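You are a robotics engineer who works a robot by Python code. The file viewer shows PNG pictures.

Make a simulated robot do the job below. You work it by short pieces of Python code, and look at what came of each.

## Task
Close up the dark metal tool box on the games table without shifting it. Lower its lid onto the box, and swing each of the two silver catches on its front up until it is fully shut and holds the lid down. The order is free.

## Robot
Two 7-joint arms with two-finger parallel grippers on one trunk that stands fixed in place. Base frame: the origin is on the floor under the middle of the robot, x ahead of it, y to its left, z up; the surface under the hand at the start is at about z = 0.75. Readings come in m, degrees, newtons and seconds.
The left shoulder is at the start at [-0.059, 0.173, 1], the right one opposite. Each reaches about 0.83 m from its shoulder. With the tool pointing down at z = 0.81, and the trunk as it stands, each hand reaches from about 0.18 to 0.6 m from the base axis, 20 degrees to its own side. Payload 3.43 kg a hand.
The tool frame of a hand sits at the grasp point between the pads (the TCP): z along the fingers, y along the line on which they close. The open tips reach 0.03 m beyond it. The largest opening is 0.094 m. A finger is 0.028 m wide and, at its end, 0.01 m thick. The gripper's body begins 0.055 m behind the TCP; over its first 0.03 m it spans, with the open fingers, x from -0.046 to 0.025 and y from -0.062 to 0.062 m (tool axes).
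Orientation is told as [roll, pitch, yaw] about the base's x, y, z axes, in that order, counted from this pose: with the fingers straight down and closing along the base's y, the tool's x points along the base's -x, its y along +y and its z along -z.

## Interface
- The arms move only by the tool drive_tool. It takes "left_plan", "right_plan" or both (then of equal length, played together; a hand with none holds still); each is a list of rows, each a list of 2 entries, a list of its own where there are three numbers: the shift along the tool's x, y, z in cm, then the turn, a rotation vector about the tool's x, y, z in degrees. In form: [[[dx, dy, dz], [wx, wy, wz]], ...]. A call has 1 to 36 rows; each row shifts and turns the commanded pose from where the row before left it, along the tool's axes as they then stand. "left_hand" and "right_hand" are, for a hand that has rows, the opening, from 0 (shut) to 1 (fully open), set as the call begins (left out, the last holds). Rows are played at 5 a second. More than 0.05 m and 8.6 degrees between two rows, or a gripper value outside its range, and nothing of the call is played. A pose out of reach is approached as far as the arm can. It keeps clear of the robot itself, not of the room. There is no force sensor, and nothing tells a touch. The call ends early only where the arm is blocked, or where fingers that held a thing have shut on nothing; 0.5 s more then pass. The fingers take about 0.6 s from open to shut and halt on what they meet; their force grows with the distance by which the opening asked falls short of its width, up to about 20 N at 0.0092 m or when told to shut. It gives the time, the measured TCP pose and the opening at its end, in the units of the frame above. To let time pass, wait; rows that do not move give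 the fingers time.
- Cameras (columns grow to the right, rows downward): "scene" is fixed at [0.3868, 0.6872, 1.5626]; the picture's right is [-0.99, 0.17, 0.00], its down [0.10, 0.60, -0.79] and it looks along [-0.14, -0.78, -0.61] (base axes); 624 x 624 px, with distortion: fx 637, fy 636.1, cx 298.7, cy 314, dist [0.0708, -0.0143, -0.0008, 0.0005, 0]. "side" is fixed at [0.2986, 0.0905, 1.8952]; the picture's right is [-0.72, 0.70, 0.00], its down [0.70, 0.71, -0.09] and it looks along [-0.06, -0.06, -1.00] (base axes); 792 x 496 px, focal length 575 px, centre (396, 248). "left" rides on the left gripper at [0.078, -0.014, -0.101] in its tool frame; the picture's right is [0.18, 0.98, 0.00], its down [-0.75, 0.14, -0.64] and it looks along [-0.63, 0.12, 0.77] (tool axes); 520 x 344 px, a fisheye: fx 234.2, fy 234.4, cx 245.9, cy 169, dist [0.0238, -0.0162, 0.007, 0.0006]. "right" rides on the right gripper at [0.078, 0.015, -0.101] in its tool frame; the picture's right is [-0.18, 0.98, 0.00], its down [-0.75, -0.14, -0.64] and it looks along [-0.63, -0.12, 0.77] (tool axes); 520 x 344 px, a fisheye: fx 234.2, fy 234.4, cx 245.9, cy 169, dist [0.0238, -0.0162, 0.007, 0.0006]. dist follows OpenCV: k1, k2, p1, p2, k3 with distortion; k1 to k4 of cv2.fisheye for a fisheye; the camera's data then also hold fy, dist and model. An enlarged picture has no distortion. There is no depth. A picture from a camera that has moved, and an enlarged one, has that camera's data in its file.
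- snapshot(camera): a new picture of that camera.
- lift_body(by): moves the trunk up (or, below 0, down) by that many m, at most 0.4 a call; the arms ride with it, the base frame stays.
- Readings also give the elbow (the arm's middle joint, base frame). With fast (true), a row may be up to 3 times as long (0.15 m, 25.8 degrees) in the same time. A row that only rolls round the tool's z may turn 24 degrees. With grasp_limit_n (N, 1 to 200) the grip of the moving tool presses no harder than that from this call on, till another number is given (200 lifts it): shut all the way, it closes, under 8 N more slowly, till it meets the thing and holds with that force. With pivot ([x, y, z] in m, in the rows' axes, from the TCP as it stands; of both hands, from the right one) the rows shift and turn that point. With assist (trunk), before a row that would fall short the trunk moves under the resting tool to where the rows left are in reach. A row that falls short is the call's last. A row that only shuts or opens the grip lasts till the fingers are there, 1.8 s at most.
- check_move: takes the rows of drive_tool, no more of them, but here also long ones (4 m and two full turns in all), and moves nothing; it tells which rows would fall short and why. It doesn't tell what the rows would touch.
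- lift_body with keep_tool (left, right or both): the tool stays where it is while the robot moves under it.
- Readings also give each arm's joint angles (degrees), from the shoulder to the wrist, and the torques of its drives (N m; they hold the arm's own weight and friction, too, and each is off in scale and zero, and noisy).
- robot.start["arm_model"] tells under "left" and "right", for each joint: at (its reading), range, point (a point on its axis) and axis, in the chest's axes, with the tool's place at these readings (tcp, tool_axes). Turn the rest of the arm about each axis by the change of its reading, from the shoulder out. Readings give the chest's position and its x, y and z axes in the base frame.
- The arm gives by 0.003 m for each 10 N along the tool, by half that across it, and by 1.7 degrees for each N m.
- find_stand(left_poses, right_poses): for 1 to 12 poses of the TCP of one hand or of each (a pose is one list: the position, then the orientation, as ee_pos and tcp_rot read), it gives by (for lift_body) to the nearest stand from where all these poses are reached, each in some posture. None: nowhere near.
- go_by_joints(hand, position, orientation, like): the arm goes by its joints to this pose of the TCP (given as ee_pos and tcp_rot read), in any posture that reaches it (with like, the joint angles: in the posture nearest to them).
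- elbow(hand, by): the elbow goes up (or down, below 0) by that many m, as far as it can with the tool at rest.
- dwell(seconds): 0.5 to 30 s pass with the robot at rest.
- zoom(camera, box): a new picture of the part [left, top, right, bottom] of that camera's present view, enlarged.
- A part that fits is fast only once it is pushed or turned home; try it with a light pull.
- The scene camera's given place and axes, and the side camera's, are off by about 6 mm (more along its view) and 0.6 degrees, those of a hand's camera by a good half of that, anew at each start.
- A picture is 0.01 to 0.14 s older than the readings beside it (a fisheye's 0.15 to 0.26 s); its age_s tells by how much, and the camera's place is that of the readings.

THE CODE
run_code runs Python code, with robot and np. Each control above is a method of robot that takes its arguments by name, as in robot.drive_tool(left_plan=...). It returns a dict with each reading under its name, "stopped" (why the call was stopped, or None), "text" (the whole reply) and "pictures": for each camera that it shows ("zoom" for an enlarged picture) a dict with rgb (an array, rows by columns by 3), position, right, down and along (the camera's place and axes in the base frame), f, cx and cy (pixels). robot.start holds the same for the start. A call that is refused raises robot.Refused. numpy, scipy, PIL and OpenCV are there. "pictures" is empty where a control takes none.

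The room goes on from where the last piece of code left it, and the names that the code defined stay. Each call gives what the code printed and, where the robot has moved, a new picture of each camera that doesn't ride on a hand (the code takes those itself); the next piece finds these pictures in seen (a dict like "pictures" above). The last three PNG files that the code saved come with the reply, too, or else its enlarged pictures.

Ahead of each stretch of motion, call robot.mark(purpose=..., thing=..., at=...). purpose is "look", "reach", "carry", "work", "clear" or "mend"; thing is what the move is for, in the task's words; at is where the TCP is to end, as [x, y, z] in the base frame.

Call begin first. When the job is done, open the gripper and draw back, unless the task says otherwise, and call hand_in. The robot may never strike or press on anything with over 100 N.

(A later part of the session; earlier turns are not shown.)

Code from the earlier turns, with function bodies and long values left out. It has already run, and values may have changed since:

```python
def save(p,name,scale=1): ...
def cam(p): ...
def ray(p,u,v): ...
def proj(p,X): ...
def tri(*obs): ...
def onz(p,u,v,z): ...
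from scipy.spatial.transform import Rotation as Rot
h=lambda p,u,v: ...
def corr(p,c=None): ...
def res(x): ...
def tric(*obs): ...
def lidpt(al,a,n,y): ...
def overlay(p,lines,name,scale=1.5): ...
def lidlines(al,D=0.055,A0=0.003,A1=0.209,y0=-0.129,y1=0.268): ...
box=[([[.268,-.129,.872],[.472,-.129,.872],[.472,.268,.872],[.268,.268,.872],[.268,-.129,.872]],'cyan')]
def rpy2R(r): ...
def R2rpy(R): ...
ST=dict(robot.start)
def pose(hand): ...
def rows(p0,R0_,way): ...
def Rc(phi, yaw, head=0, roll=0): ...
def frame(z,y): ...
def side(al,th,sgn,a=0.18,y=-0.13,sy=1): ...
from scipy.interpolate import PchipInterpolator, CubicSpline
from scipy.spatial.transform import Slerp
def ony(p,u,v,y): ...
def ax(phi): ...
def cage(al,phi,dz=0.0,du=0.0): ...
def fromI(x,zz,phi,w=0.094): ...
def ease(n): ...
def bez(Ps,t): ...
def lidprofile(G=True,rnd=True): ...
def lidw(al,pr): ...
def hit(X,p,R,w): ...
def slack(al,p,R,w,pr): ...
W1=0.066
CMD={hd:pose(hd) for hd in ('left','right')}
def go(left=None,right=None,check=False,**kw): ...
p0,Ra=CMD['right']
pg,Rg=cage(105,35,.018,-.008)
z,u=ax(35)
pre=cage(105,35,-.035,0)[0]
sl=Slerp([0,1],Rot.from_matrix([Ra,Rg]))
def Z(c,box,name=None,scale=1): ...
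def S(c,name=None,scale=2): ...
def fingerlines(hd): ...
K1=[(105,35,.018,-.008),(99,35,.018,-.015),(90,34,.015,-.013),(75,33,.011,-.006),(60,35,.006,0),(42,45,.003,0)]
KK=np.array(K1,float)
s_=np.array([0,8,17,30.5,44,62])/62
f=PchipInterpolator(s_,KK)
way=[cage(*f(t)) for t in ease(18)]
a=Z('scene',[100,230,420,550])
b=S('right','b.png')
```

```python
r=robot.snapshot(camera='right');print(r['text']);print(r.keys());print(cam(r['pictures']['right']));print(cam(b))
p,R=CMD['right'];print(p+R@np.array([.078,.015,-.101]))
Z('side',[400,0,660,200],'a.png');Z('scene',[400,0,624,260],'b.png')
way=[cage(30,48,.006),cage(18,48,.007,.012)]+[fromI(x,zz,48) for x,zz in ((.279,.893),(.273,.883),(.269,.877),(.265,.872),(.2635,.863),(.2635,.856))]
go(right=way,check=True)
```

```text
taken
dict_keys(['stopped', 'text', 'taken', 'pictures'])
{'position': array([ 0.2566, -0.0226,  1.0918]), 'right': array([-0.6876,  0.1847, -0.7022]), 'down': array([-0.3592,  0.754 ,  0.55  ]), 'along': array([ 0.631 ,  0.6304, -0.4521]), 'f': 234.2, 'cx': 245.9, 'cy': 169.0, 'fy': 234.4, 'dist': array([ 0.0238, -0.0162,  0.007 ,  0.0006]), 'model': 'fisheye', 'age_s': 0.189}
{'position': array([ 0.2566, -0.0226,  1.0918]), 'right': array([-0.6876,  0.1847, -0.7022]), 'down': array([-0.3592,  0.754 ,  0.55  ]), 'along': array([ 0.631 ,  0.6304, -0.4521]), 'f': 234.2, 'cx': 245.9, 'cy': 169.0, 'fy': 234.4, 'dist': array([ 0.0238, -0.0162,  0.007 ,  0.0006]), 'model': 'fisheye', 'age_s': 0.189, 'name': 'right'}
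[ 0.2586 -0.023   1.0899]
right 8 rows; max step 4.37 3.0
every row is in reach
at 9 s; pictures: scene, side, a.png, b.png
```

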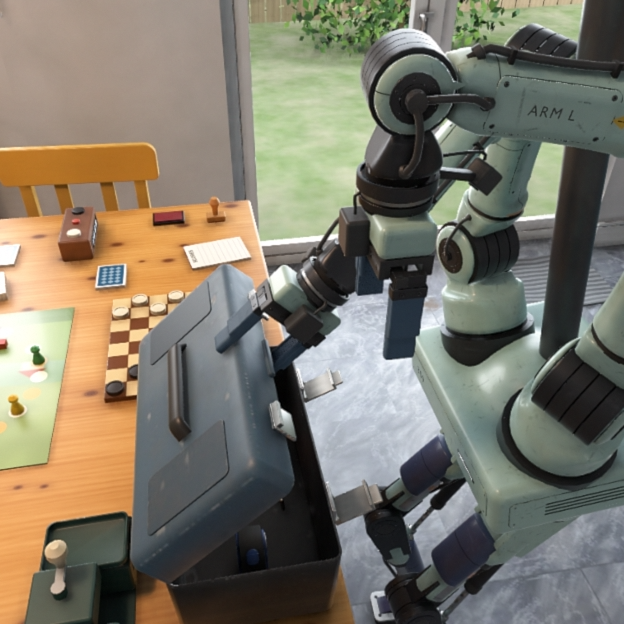

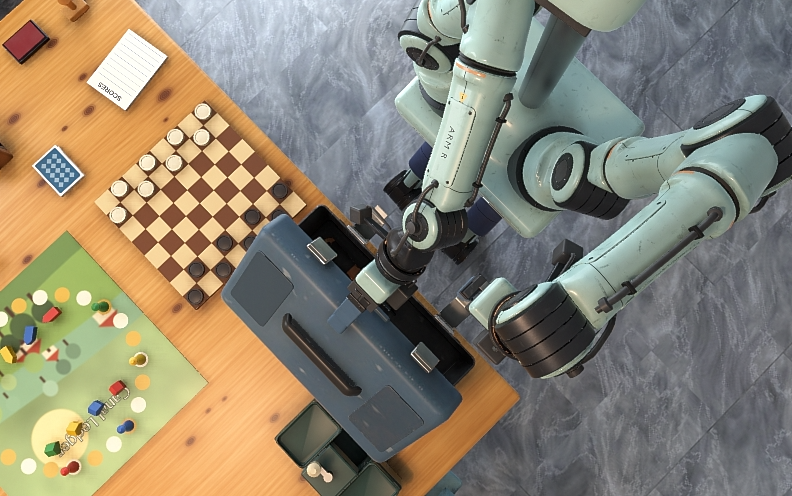

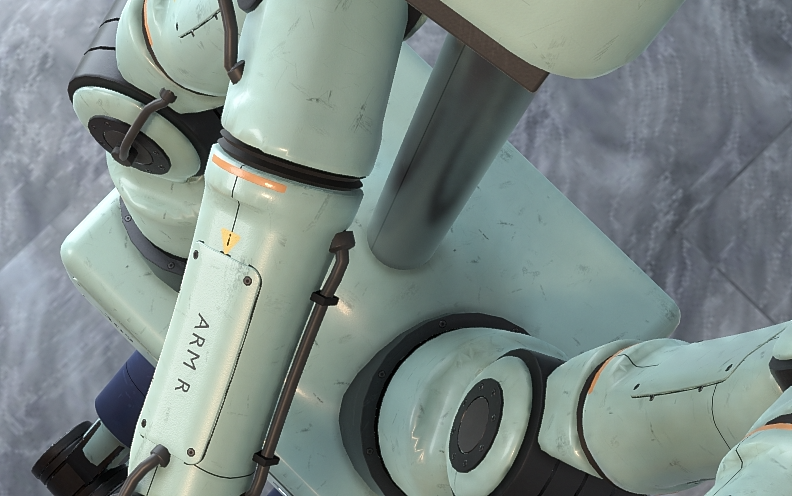

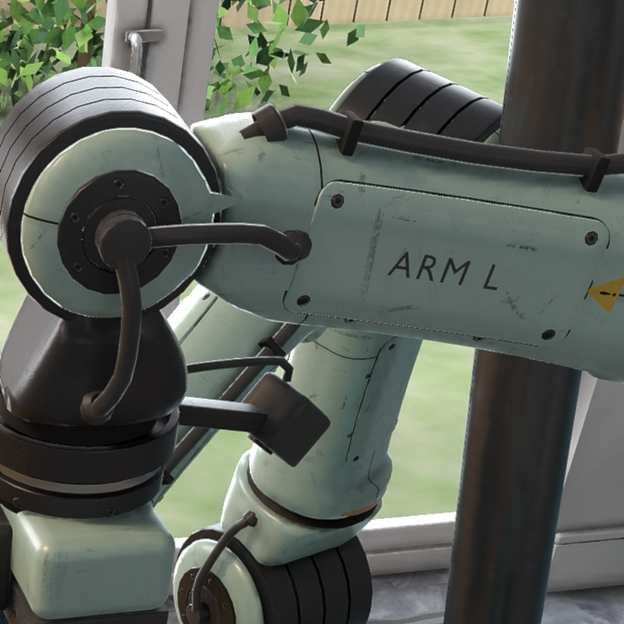

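```python
sc_=seen['scene'];sc_['name']='scene';sd_=seen['side'];sd_['name']='side'
for uv in ((560,345),(541,345),(579,345),(582,180),(563,180),(601,180),(601,20),(580,20)): print(uv,ony(sc_,*uv,0.0))
for uv in ((533,95),(563,38)): print(uv,ony(sd_,*uv,0.0))
AM=robot.start['arm_model']
def fk(hd,q):
    m=AM[hd];R=np.eye(3);t=np.zeros(3);pts_=[];axs=[]
    for i in range(7):
        a=np.array(m['axis'][i]);p=np.array(m['point'][i])
        pts_.append(R@p+t);axs.append(R@a)
        Ri=Rot.from_rotvec(a/np.linalg.norm(a)*np.radians(q[i]-m['at'][i])).as_matrix()
        t=t+R@(p-Ri@p);R=R@Ri
    C=np.array(robot.start['chest axes']).T;c=np.array(robot.start['chest position'])
    return C@(R@np.array(m['tcp'])+t)+c,C@R@np.array(m['tool_axes']).T,np.array(pts_)@C.T+c,np.array(axs)@C.T
o=fk('right',ST['right_joint angles']);print(o[0],R2rpy(o[1]),CMD['right'][0]);print(o[2]);print(o[3])
print(fk('right',[-49.9, 50.9, -38.7, 51.1, -7.6, 52.9, -63.3])[0],pg)
print(fk('right',robot.start['right_joint angles'])[0],robot.start['right_ee_pos'])
print(fk('left',robot.start['left_joint angles'])[0],robot.start['left_ee_pos'])
a=Z('scene',[200,270,330,400]);p,R=CMD['right'];w=.033
Lc=[([p+R@np.array(q) for q in ([.014,s*w,-.04],[.014,s*w,.03],[-.014,s*w,.03],[-.014,s*w,-.04])],'lime') for s in (1,-1)]
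overlay(a,Lc+fingerlines('right'),'a.png')
```

```text
(560, 345) [-0.1352  0.      0.9148]
(541, 345) [-0.1034  0.      0.9197]
(579, 345) [-0.1674  0.      0.91  ]
(582, 180) [-0.0912  0.      1.1944]
(563, 180) [-0.0653  0.      1.1971]
(601, 180) [-0.1173  0.      1.1918]
(601, 20) [-0.057   0.      1.3814]
(580, 20) [-0.0329  0.      1.3831]
(533, 95) [-0.1347  0.      0.8949]
(563, 38) [-0.0924  0.      1.1822]
[0.3391 0.0553 1.0344] [-45.5712  -0.083   89.8581] [0.3406 0.055  1.0291]
[[-0.0806 -0.1192  0.8532]
 [-0.0589 -0.1734  1.0001]
 [-0.0622 -0.151   1.0942]
 [-0.0408 -0.0786  1.3098]
 [ 0.0423 -0.0245  1.2872]
 [ 0.1926  0.0555  1.1779]
 [ 0.2426  0.0554  1.129 ]]
[[-0.137   0.3429 -0.9293]
 [-0.9573 -0.2871  0.0351]
 [-0.0339  0.2321  0.9721]
 [-0.5732  0.7922 -0.2091]
 [ 0.7431  0.395  -0.5402]
 [-0.6626  0.3215 -0.6764]
 [ 0.7141 -0.0008 -0.7   ]]
[0.5584 0.0543 1.0474] [0.5587 0.055  1.0466]
[ 0.2958 -0.0319  1.1951] [0.2954, -0.032, 1.1943]
[0.2223 0.1976 1.1947] [0.2227, 0.1981, 1.1941]
at 9 s; pictures: a.png
```

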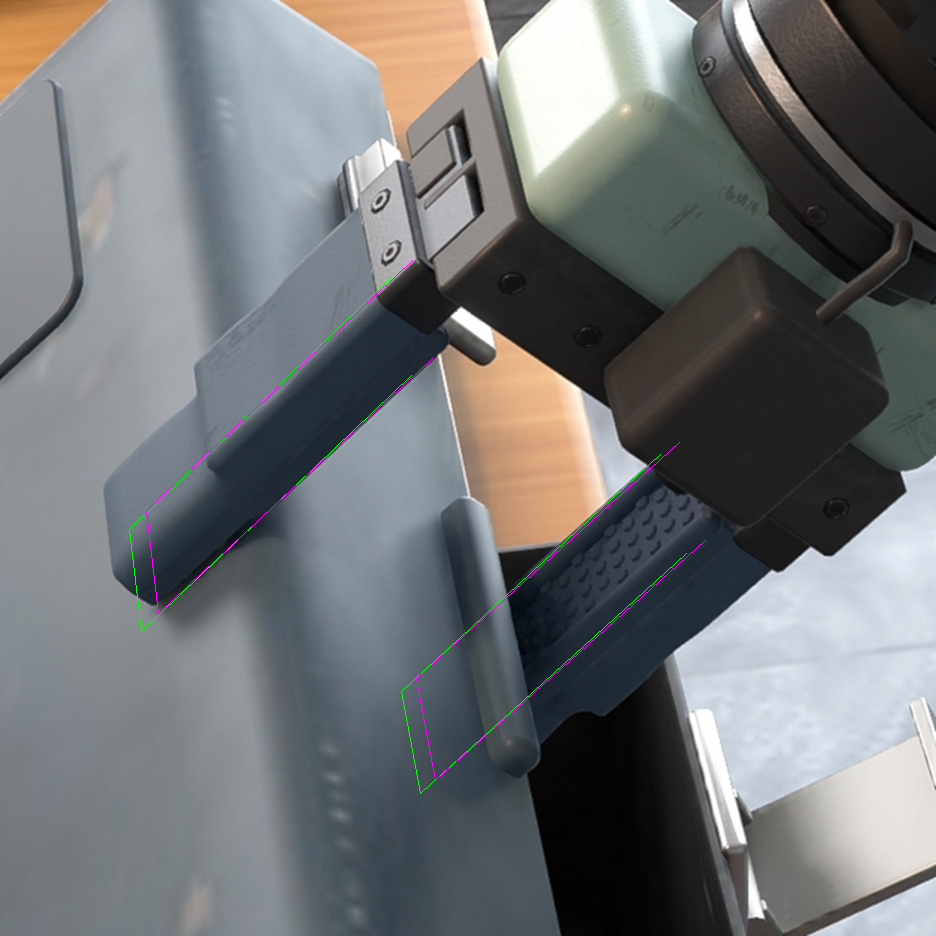

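```python
def gmat(hd,q):
    p,R,pt,axs=fk(hd,q)
    ms=[(pt[3],2),(pt[5],3),(p-.1*R[:,2],6)]
    A=np.zeros((7,3))
    for j,(c,last) in enumerate(ms):
        for i in range(last+1): A[i,j]=axs[i]@np.cross(c-pt[i],[0,0,9.81])
    return A
D=[('right',robot.start['right_joint angles'],robot.start['right_joint torques']),('left',robot.start['left_joint angles'],robot.start['left_joint torques']),('right',[-49.9, 50.9, -38.7, 51.1, -7.6, 52.9, -63.3],[-6.33, -14.74, -0.68, -6.09, -0.25, -0.69, -0.01])]
m=np.linalg.lstsq(np.vstack([gmat(a,b) for a,b,c in D]),np.concatenate([c for a,b,c in D]),rcond=None)[0];print(m)
for a_,b_,c_ in D: print(np.array(c_)-gmat(a_,b_)@m)
def force(hd,off=(0,0,.03)):
    q=ST[hd+'_joint angles'];t=np.array(ST[hd+'_joint torques'])-gmat(hd,q)@m
    p,R,pt,axs=fk(hd,q);J=np.cross(axs,p+R@np.array(off)-pt)
    W=np.diag([1,1,1.5,1.5,4,4,4])
    F=np.linalg.lstsq(W@J,-W@t,rcond=None)[0];print(hd,'torque rest',t,'force on finger',F,'unexplained',t+J@F);return F
force('right',(0,-.033,0));
```

```text
[2.9194 0.4779 1.2968]
[-0.1684 -0.3547  0.1715 -0.4592  0.021   0.0533  0.03  ]
[ 0.1372 -0.4244  0.8774  1.1627  0.0098  0.1091  0.02  ]
[ 0.0945  0.1242  0.2581 -0.2125  0.0254 -0.0069 -0.0096]
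right torque rest [ 1.7645  0.0811  0.4454  1.4027  0.2281 -0.0244  0.0204] force on finger [-3.8112 -1.081   5.9725] unexplained [ 0.2444 -0.4857  0.1669 -0.0611  0.0107  0.0091  0.056 ]
at 9 s; pictures: none, as the robot has not moved
```

```python
KP=[(CMD['right'][0],45),(cage(30,48,.005)[0],48),(cage(18,48,.006,.012)[0],48)]+[(fromI(x,zz,48)[0],48) for x,zz in ((.278,.893),(.272,.883),(.268,.877),(.264,.872),(.2625,.864),(.2625,.856))]
A=np.array([list(p)+[f_] for p,f_ in KP]);d=np.linalg.norm(np.diff(A[:,:3],axis=0),axis=1)*np.array([1,1,1.2,1.5,1.8,1.8,1.5,1.2])
f=PchipInterpolator(np.r_[0,np.cumsum(d)]/d.sum(),A)
way=[(f(t)[:3],Rc(f(t)[3],90)) for t in ease(17)]
robot.mark(purpose='work',thing='lid of the tool box',at=way[-1][0].tolist())
r=go(right=way,right_hand=1.0);force('right',(0,-.047,.03))
a=Z('scene',[140,270,440,600]);overlay(a,lidlines(0)+fingerlines('right')+box,'a.png');b=S('right','b.png');c=Z('left',[190,20,330,110],'c.png',2)
```

```text
right 17 rows; max step 1.42 0.8
clock: 11.9
left_ee_pos: [0.2214, 0.1975, 1.1939]
left_tcp_rot: [0.0, 0.0, 0.0]
left_gripper_width: 0.0943
left_joint angles: [29.3, -17.8, 41.0, 89.8, -9.7, 98.9, 7.4]
left_joint torques: [-1.33, -5.56, 1.84, -3.73, -0.01, 0.12, 0.05]
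left_elbow: [-0.0634, 0.2281, 1.3202]
right_ee_pos: [0.2945, 0.0551, 0.9638]
right_tcp_rot: [-47.7, 0.1, 89.9]
right_gripper_width: 0.0937
right_joint angles: [-101.7, 32.6, -55.7, 131.2, -82.0, 27.1, 31.0]
right_joint torques: [-1.75, -6.15, -2.0, -6.62, -0.75, 1.15, 0.01]
right_elbow: [-0.0237, -0.0846, 1.308]
right joints allow a turn about the tool's z of: [20.0, -200.0]
trunk travel left (down, up): [-0.276, 0.059]
chest position: [-0.0891, 0.0001, 1.0039]
chest axes: [[0.9893, 0.0, -0.1457], [0.0, 1.0, 0.0002], [0.1457, -0.0001, 0.9893]]
stopped in row 11 (right hand): the arm was blocked; the commanded pose is now the measured one
right error mm [22.8452  0.1    52.7983] deg [-0.0997  0.3001 -0.1003]
right torque rest [ 1.0461 -0.74   -1.0826 -2.2406 -0.3643  0.6404  0.0105] force on finger [-5.0408  0.0466 -2.7457] unexplained [ 0.4661 -0.2748  0.2957 -0.2213  0.0957  0.022   0.0091]
at 12 s; pictures: scene, side, a.png, b.png, c.png
```

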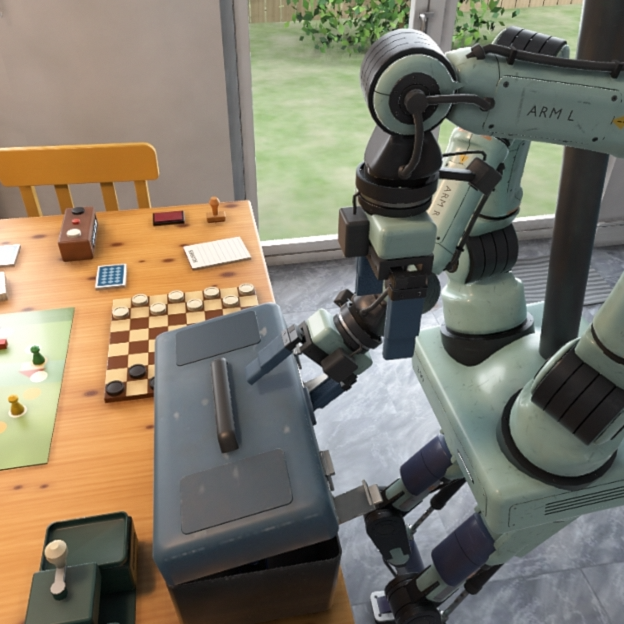

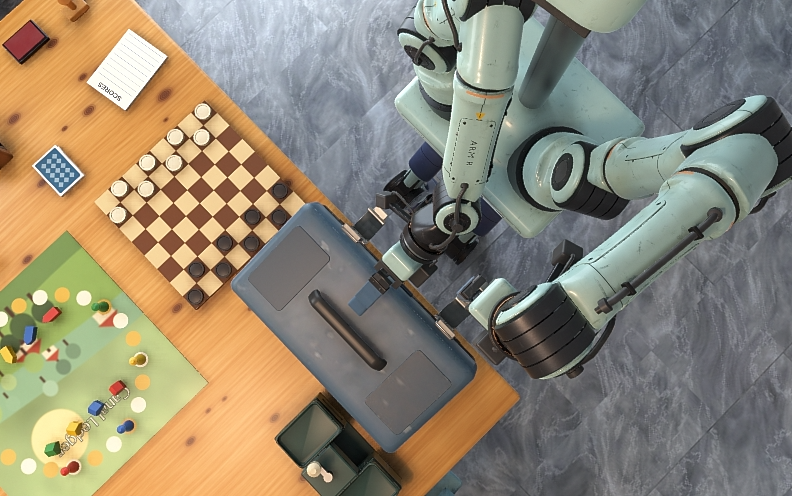

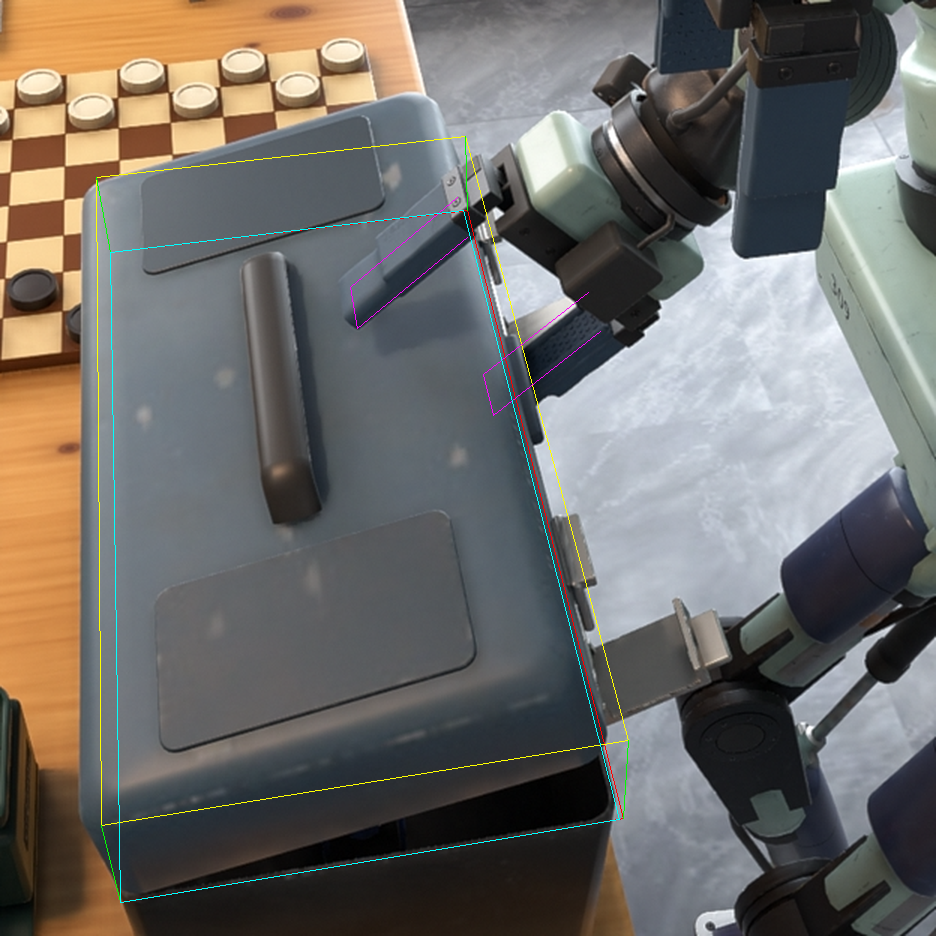

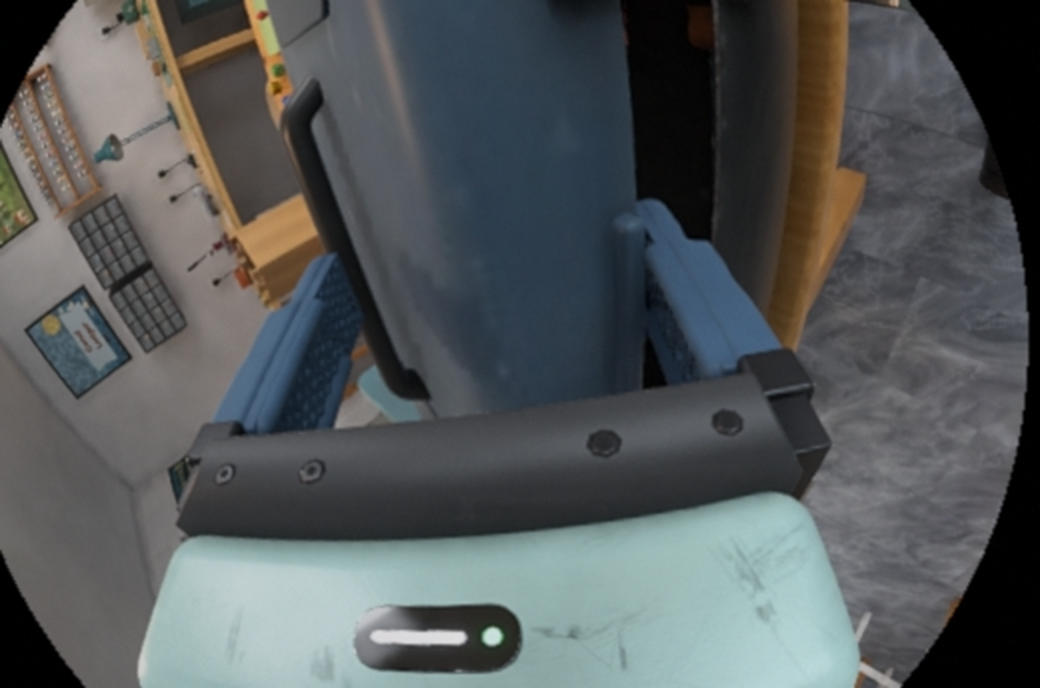

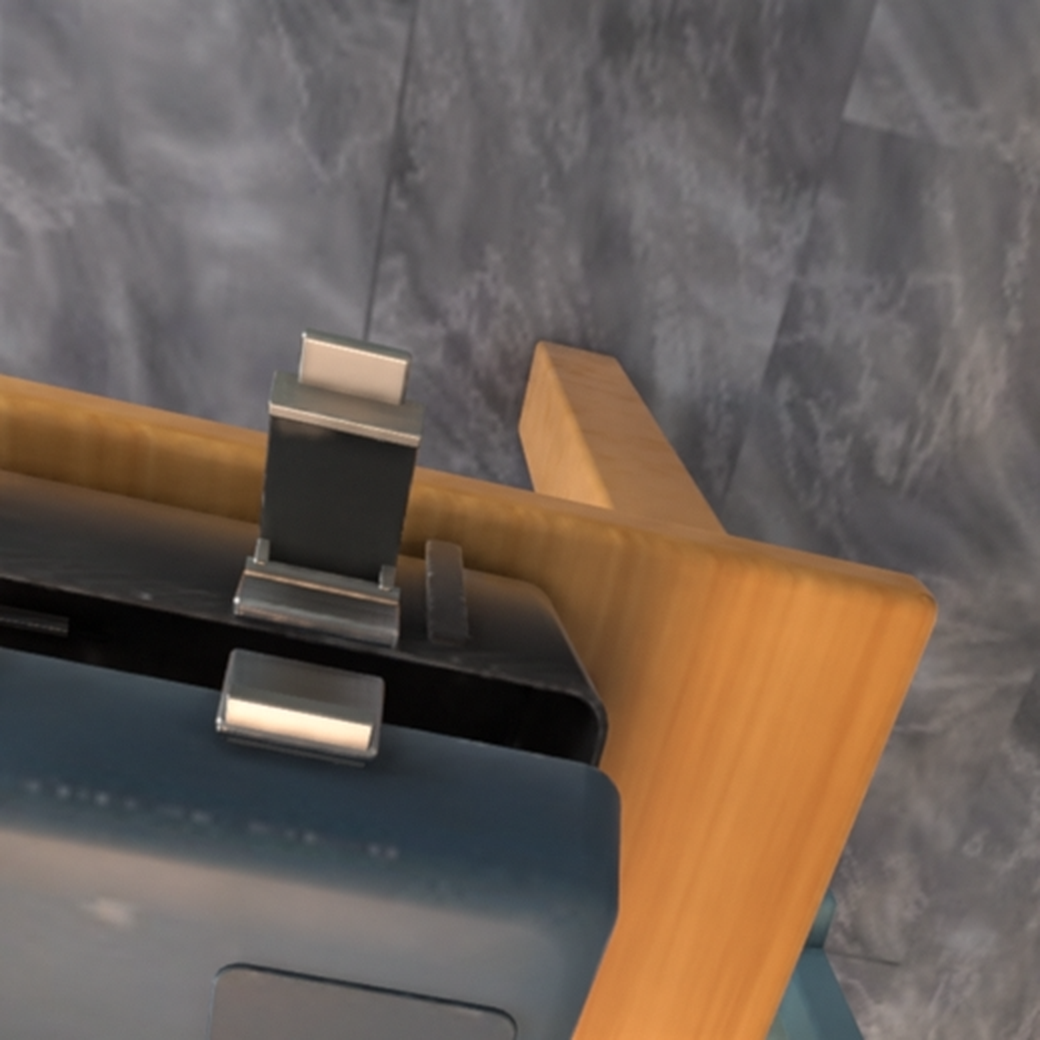

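```python
for i,(p,R) in enumerate(way): print(i+1,p,p+R@np.array([0,.047,.03]))
print(r.keys())
o=fk('right',ST['right_joint angles']);print(o[0],R2rpy(o[1]));print(o[2]);print(o[3])
print(b['position'],pose('right')[0]+pose('right')[1]@np.array([.078,.015,-.101]))
Z('side',[330,0,620,300],'a.png',1.5);Z('scene',[290,0,624,400],'b.png',1.5);S('left','c.png');
```

```text
1 [0.3393 0.055  1.028 ] [0.3275 0.055  0.9735]
2 [0.3358 0.055  1.0247] [0.3244 0.055  0.9702]
3 [0.3305 0.055  1.0195] [0.3198 0.055  0.9648]
4 [0.324  0.055  1.0123] [0.3141 0.055  0.9575]
5 [0.317  0.055  1.0034] [0.3077 0.055  0.9484]
6 [0.3102 0.055  0.9928] [0.3011 0.055  0.9378]
7 [0.3041 0.055  0.98  ] [0.295 0.055 0.925]
8 [0.2982 0.055  0.9672] [0.289  0.055  0.9122]
9 [0.2919 0.055  0.956 ] [0.2828 0.055  0.901 ]
10 [0.2862 0.055  0.9464] [0.2771 0.055  0.8914]
11 [0.2815 0.055  0.9386] [0.2724 0.055  0.8836]
12 [0.2776 0.055  0.9326] [0.2684 0.055  0.8776]
13 [0.2735 0.055  0.9277] [0.2643 0.055  0.8727]
14 [0.2719 0.055  0.9219] [0.2627 0.055  0.8669]
15 [0.2717 0.055  0.9165] [0.2625 0.055  0.8615]
16 [0.2717 0.055  0.9125] [0.2625 0.055  0.8575]
17 [0.2717 0.055  0.911 ] [0.2625 0.055  0.856 ]
dict_keys(['stopped', 'text', 'clock', 'left_ee_pos', 'left_tcp_rot', 'left_gripper_width', 'left_joint angles', 'left_joint torques', 'left_elbow', 'right_ee_pos', 'right_tcp_rot', 'right_gripper_width', 'right_joint angles', 'right_joint torques', 'right_elbow', "right joints allow a turn about the tool's z of", 'trunk travel left (down, up)', 'chest position', 'chest axes', 'stopped in row 11 (right hand)', 'pictures'])
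[0.2944 0.0552 0.9632] [-47.6599   0.0171  89.8645]
[[-0.0806 -0.1192  0.8532]
 [-0.0589 -0.1734  1.0001]
 [-0.0557 -0.1535  1.0947]
 [-0.0234 -0.0821  1.3093]
 [ 0.0415 -0.0232  1.2577]
 [ 0.1428  0.0556  1.1012]
 [ 0.1946  0.0555  1.0542]]
[[-0.137   0.3429 -0.9293]
 [-0.9789 -0.1904  0.074 ]
 [ 0.0338  0.2066  0.9779]
 [-0.718   0.6855 -0.1201]
 [ 0.5009  0.3891 -0.7731]
 [-0.5785 -0.5139 -0.6334]
 [ 0.7391 -0.0019 -0.6735]]
[ 0.2098 -0.0225  1.0199] [ 0.2096 -0.0227  1.0208]
at 12 s; pictures: a.png, b.png, c.png
```

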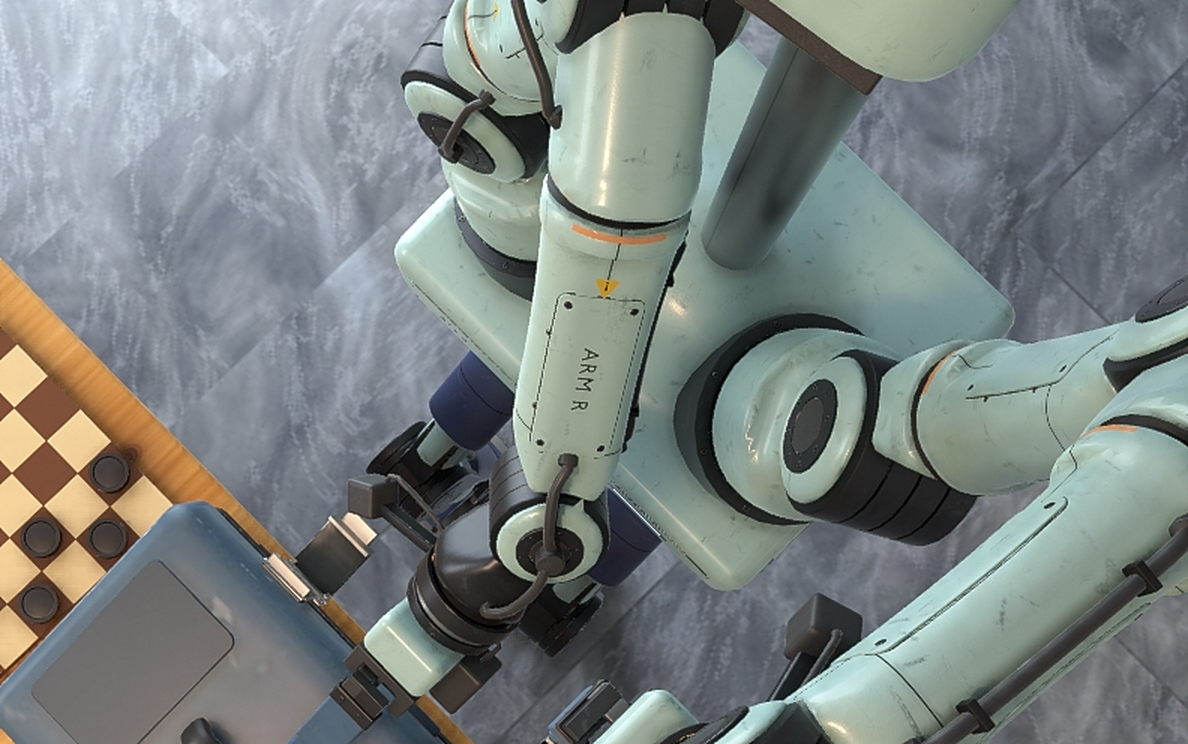

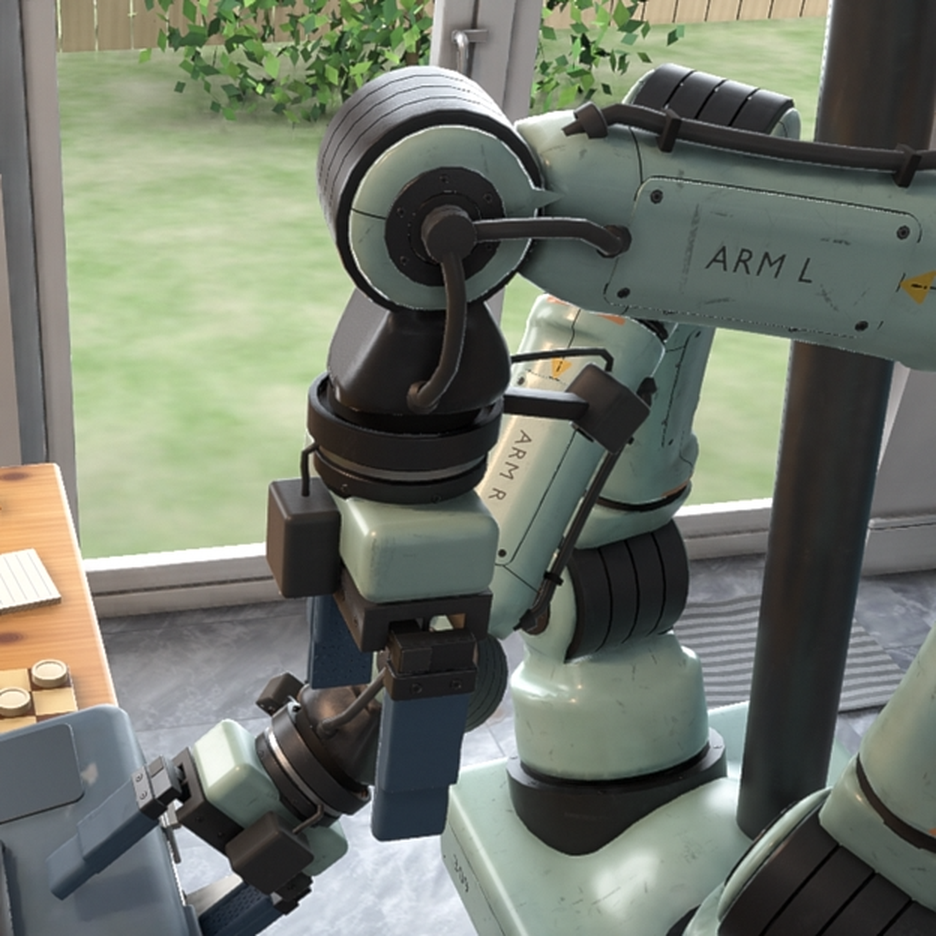

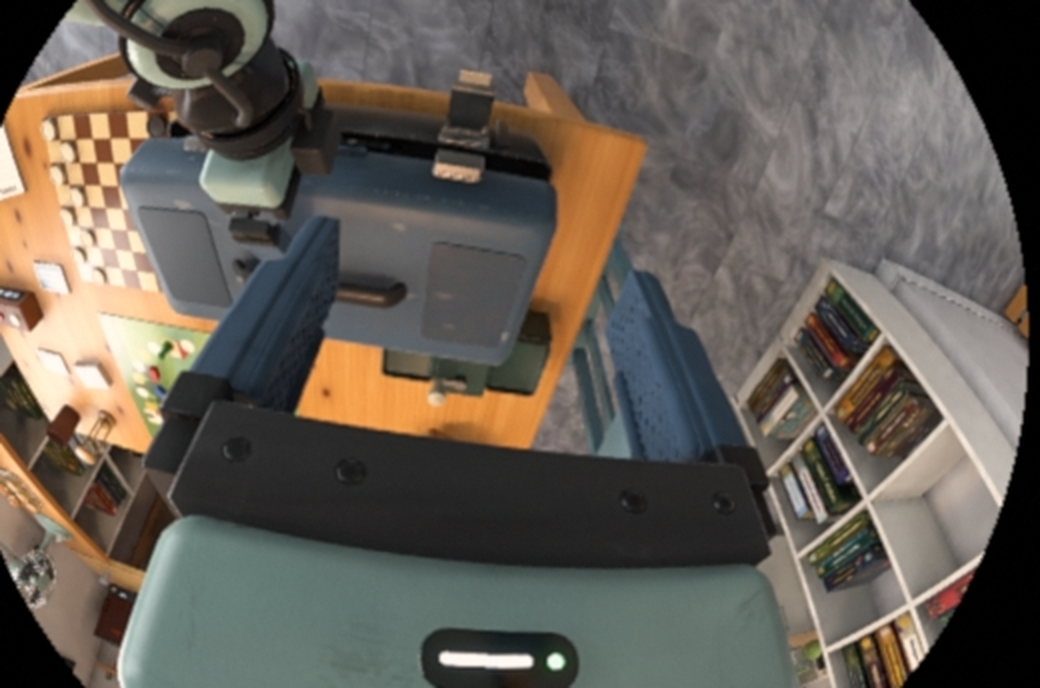

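```python
def circ(c,a,r):
    e1=np.cross(a,[.3,.1,1.]);e1/=np.linalg.norm(e1);e2=np.cross(a,e1)
    return [c+r*(np.cos(t)*e1+np.sin(t)*e2) for t in np.linspace(0,2*np.pi,40)]
E,Ea=o[2][3],o[3][3];na=np.array([.1458,0,.9893]);N=np.array([-.072,0,1.305])
Ls=[(circ(E+s*.045*Ea,Ea,.042),'red') for s in (1,-1)]+[(circ(N+k*na,na,.025),'yellow') for k in (-.3,-.1,0,.05)]
a=Z('scene',[470,0,624,130]);overlay(a,Ls,'a.png')
a=Z('side',[440,0,640,110]);overlay(a,Ls,'b.png')
b=Z('right',[250,40,450,200]);overlay(b,fingerlines('right')+[([[.268,y,.872] for y in (0,.1,.2)],'cyan')]+[([lidpt(al,.208,0,y) for y in (0,.1,.2)],'red') for al in (12,14)],'c.png',2)
```

```text
at 12 s; pictures: a.png, b.png, c.png
```

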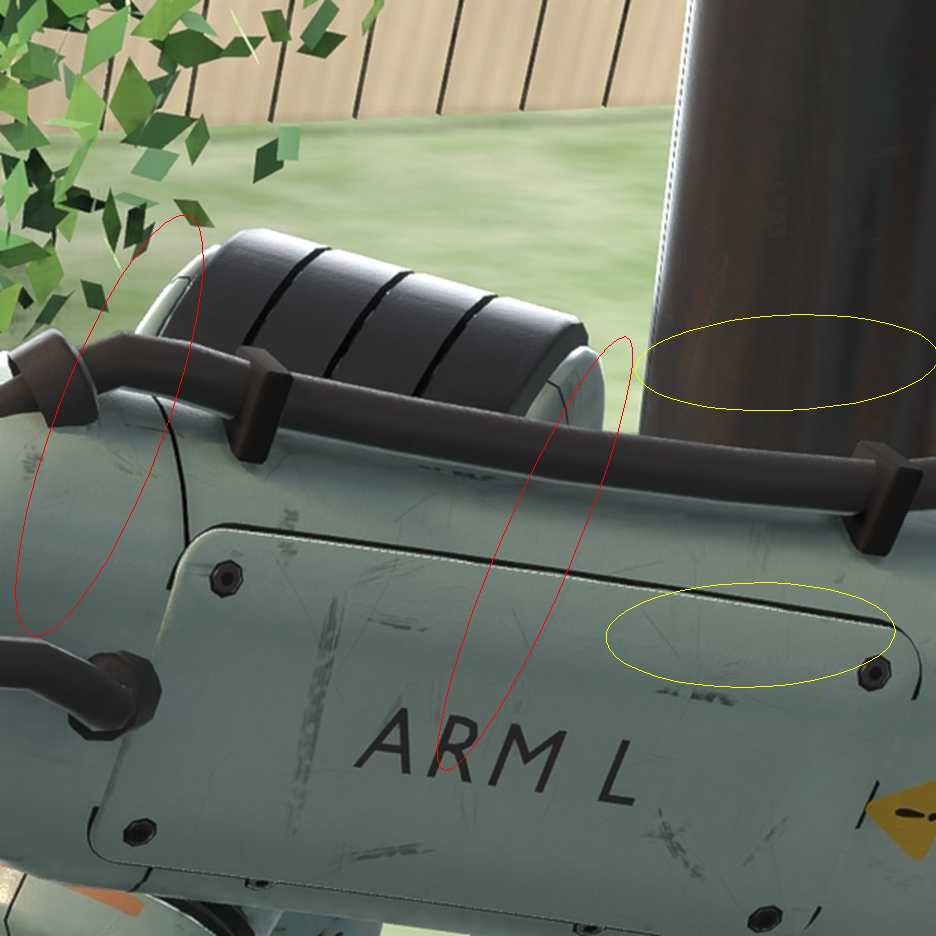

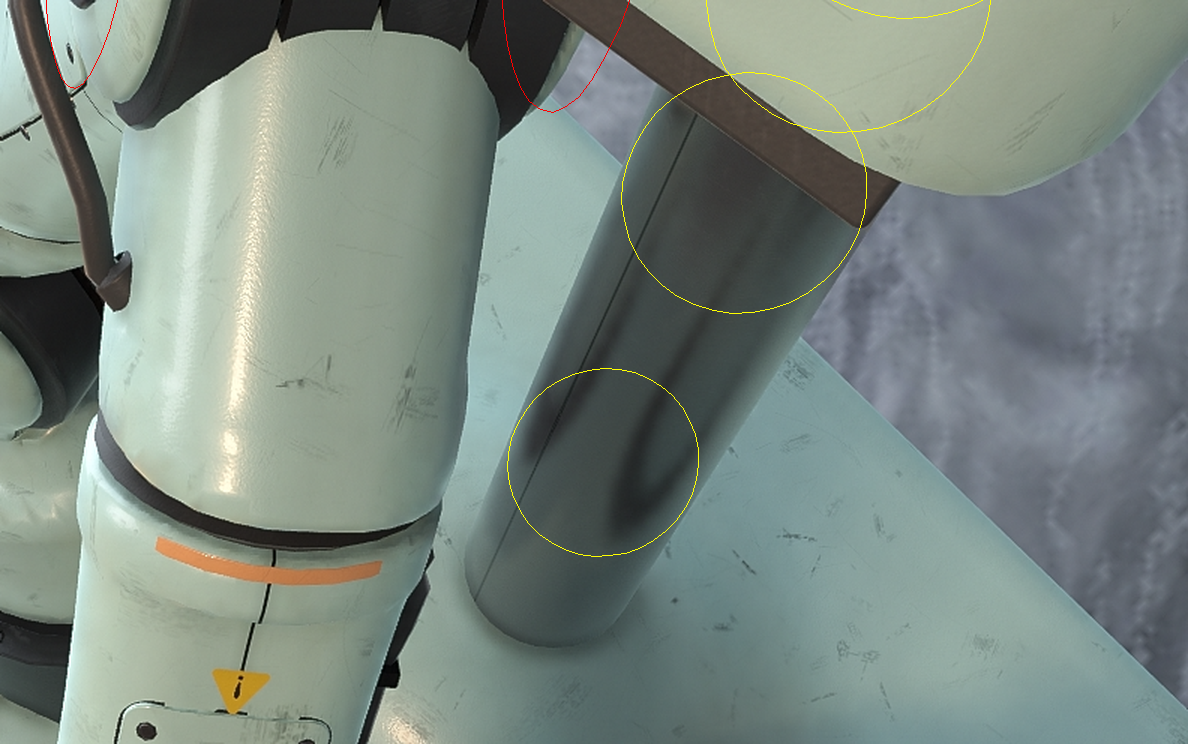

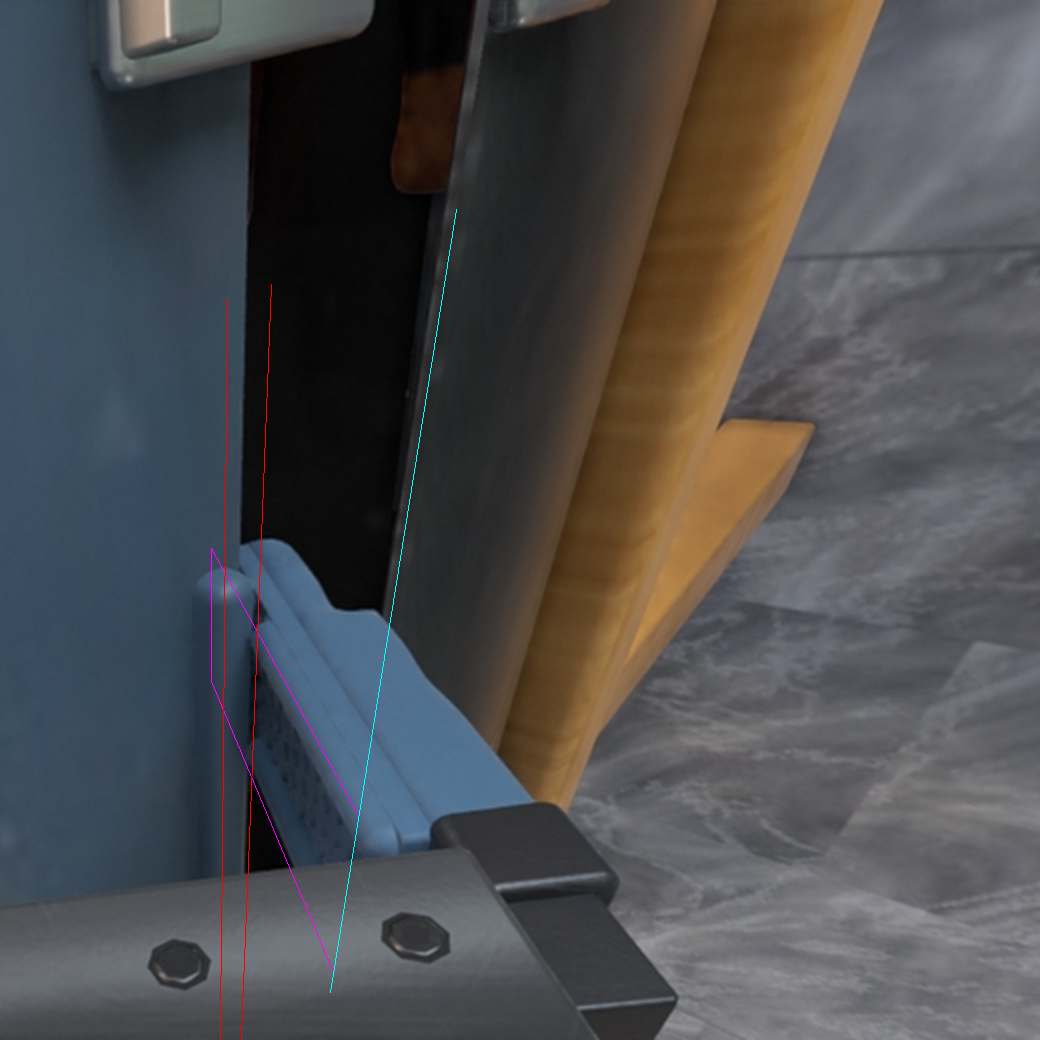

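```python
CMD['right']=pose('right')
KP=[(CMD['right'][0],47.7)]+[(fromI(x,zz,ph)[0],ph) for x,zz,ph in ((.277,.894,47.3),(.2705,.884,47),(.266,.877,47),(.264,.870,47),(.263,.862,47))]
A=np.array([list(p)+[f_] for p,f_ in KP]);d=np.linalg.norm(np.diff(A[:,:3],axis=0),axis=1)
f=PchipInterpolator(np.r_[0,np.cumsum(d)]/d.sum(),A)
way=[(f(t)[:3],Rc(f(t)[3],90)) for t in ease(12)]
robot.mark(purpose='work',thing='lid of the tool box',at=way[-1][0].tolist())
r=go(right=way);force('right',(0,.047,.03))
a=Z('scene',[140,270,440,600]);overlay(a,lidlines(0)+fingerlines('right')+box,'a.png');b=S('right','b.png');c=Z('left',[190,20,330,110],'c.png',2)
```

```text
right 12 rows; max step 0.65 0.19
clock: 14.6
left_ee_pos: [0.2219, 0.1978, 1.1936]
left_tcp_rot: [0.0, 0.0, 0.0]
left_gripper_width: 0.0943
left_joint angles: [29.3, -17.8, 40.9, 89.9, -9.7, 98.8, 7.4]
left_joint torques: [-1.48, -5.45, 1.9, -3.88, 0.0, 0.14, 0.05]
left_elbow: [-0.0634, 0.2281, 1.3202]
right_ee_pos: [0.2765, 0.0555, 0.9166]
right_tcp_rot: [-47.4, 0.0, 90.0]
right_gripper_width: 0.0937
right_joint angles: [-95.2, 36.3, -46.7, 136.1, -97.8, 29.1, 52.2]
right_joint torques: [-2.62, -6.52, -0.63, -3.76, -0.36, 0.71, 0.06]
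right_elbow: [-0.006, -0.056, 1.3011]
right joints allow a turn about the tool's z of: [120.0, -10.0]
trunk travel left (down, up): [-0.276, 0.059]
chest position: [-0.0892, -0.0003, 1.0038]
chest axes: [[0.9893, 0.0, -0.1458], [0.0, 1.0, 0.0], [0.1458, 0.0, 0.9893]]
right error mm [ 3.3867  0.5    -0.2336] deg [-0.  -0.4 -0. ]
right torque rest [ 0.3069  0.1991  0.3003 -0.1505 -0.0667 -0.0675  0.0605] force on finger [-1.0613 -0.7898  1.4147] unexplained [ 0.183   0.0118  0.2192  0.0497 -0.0261  0.0419  0.0233]
at 15 s; pictures: scene, side, a.png, b.png, c.png
```

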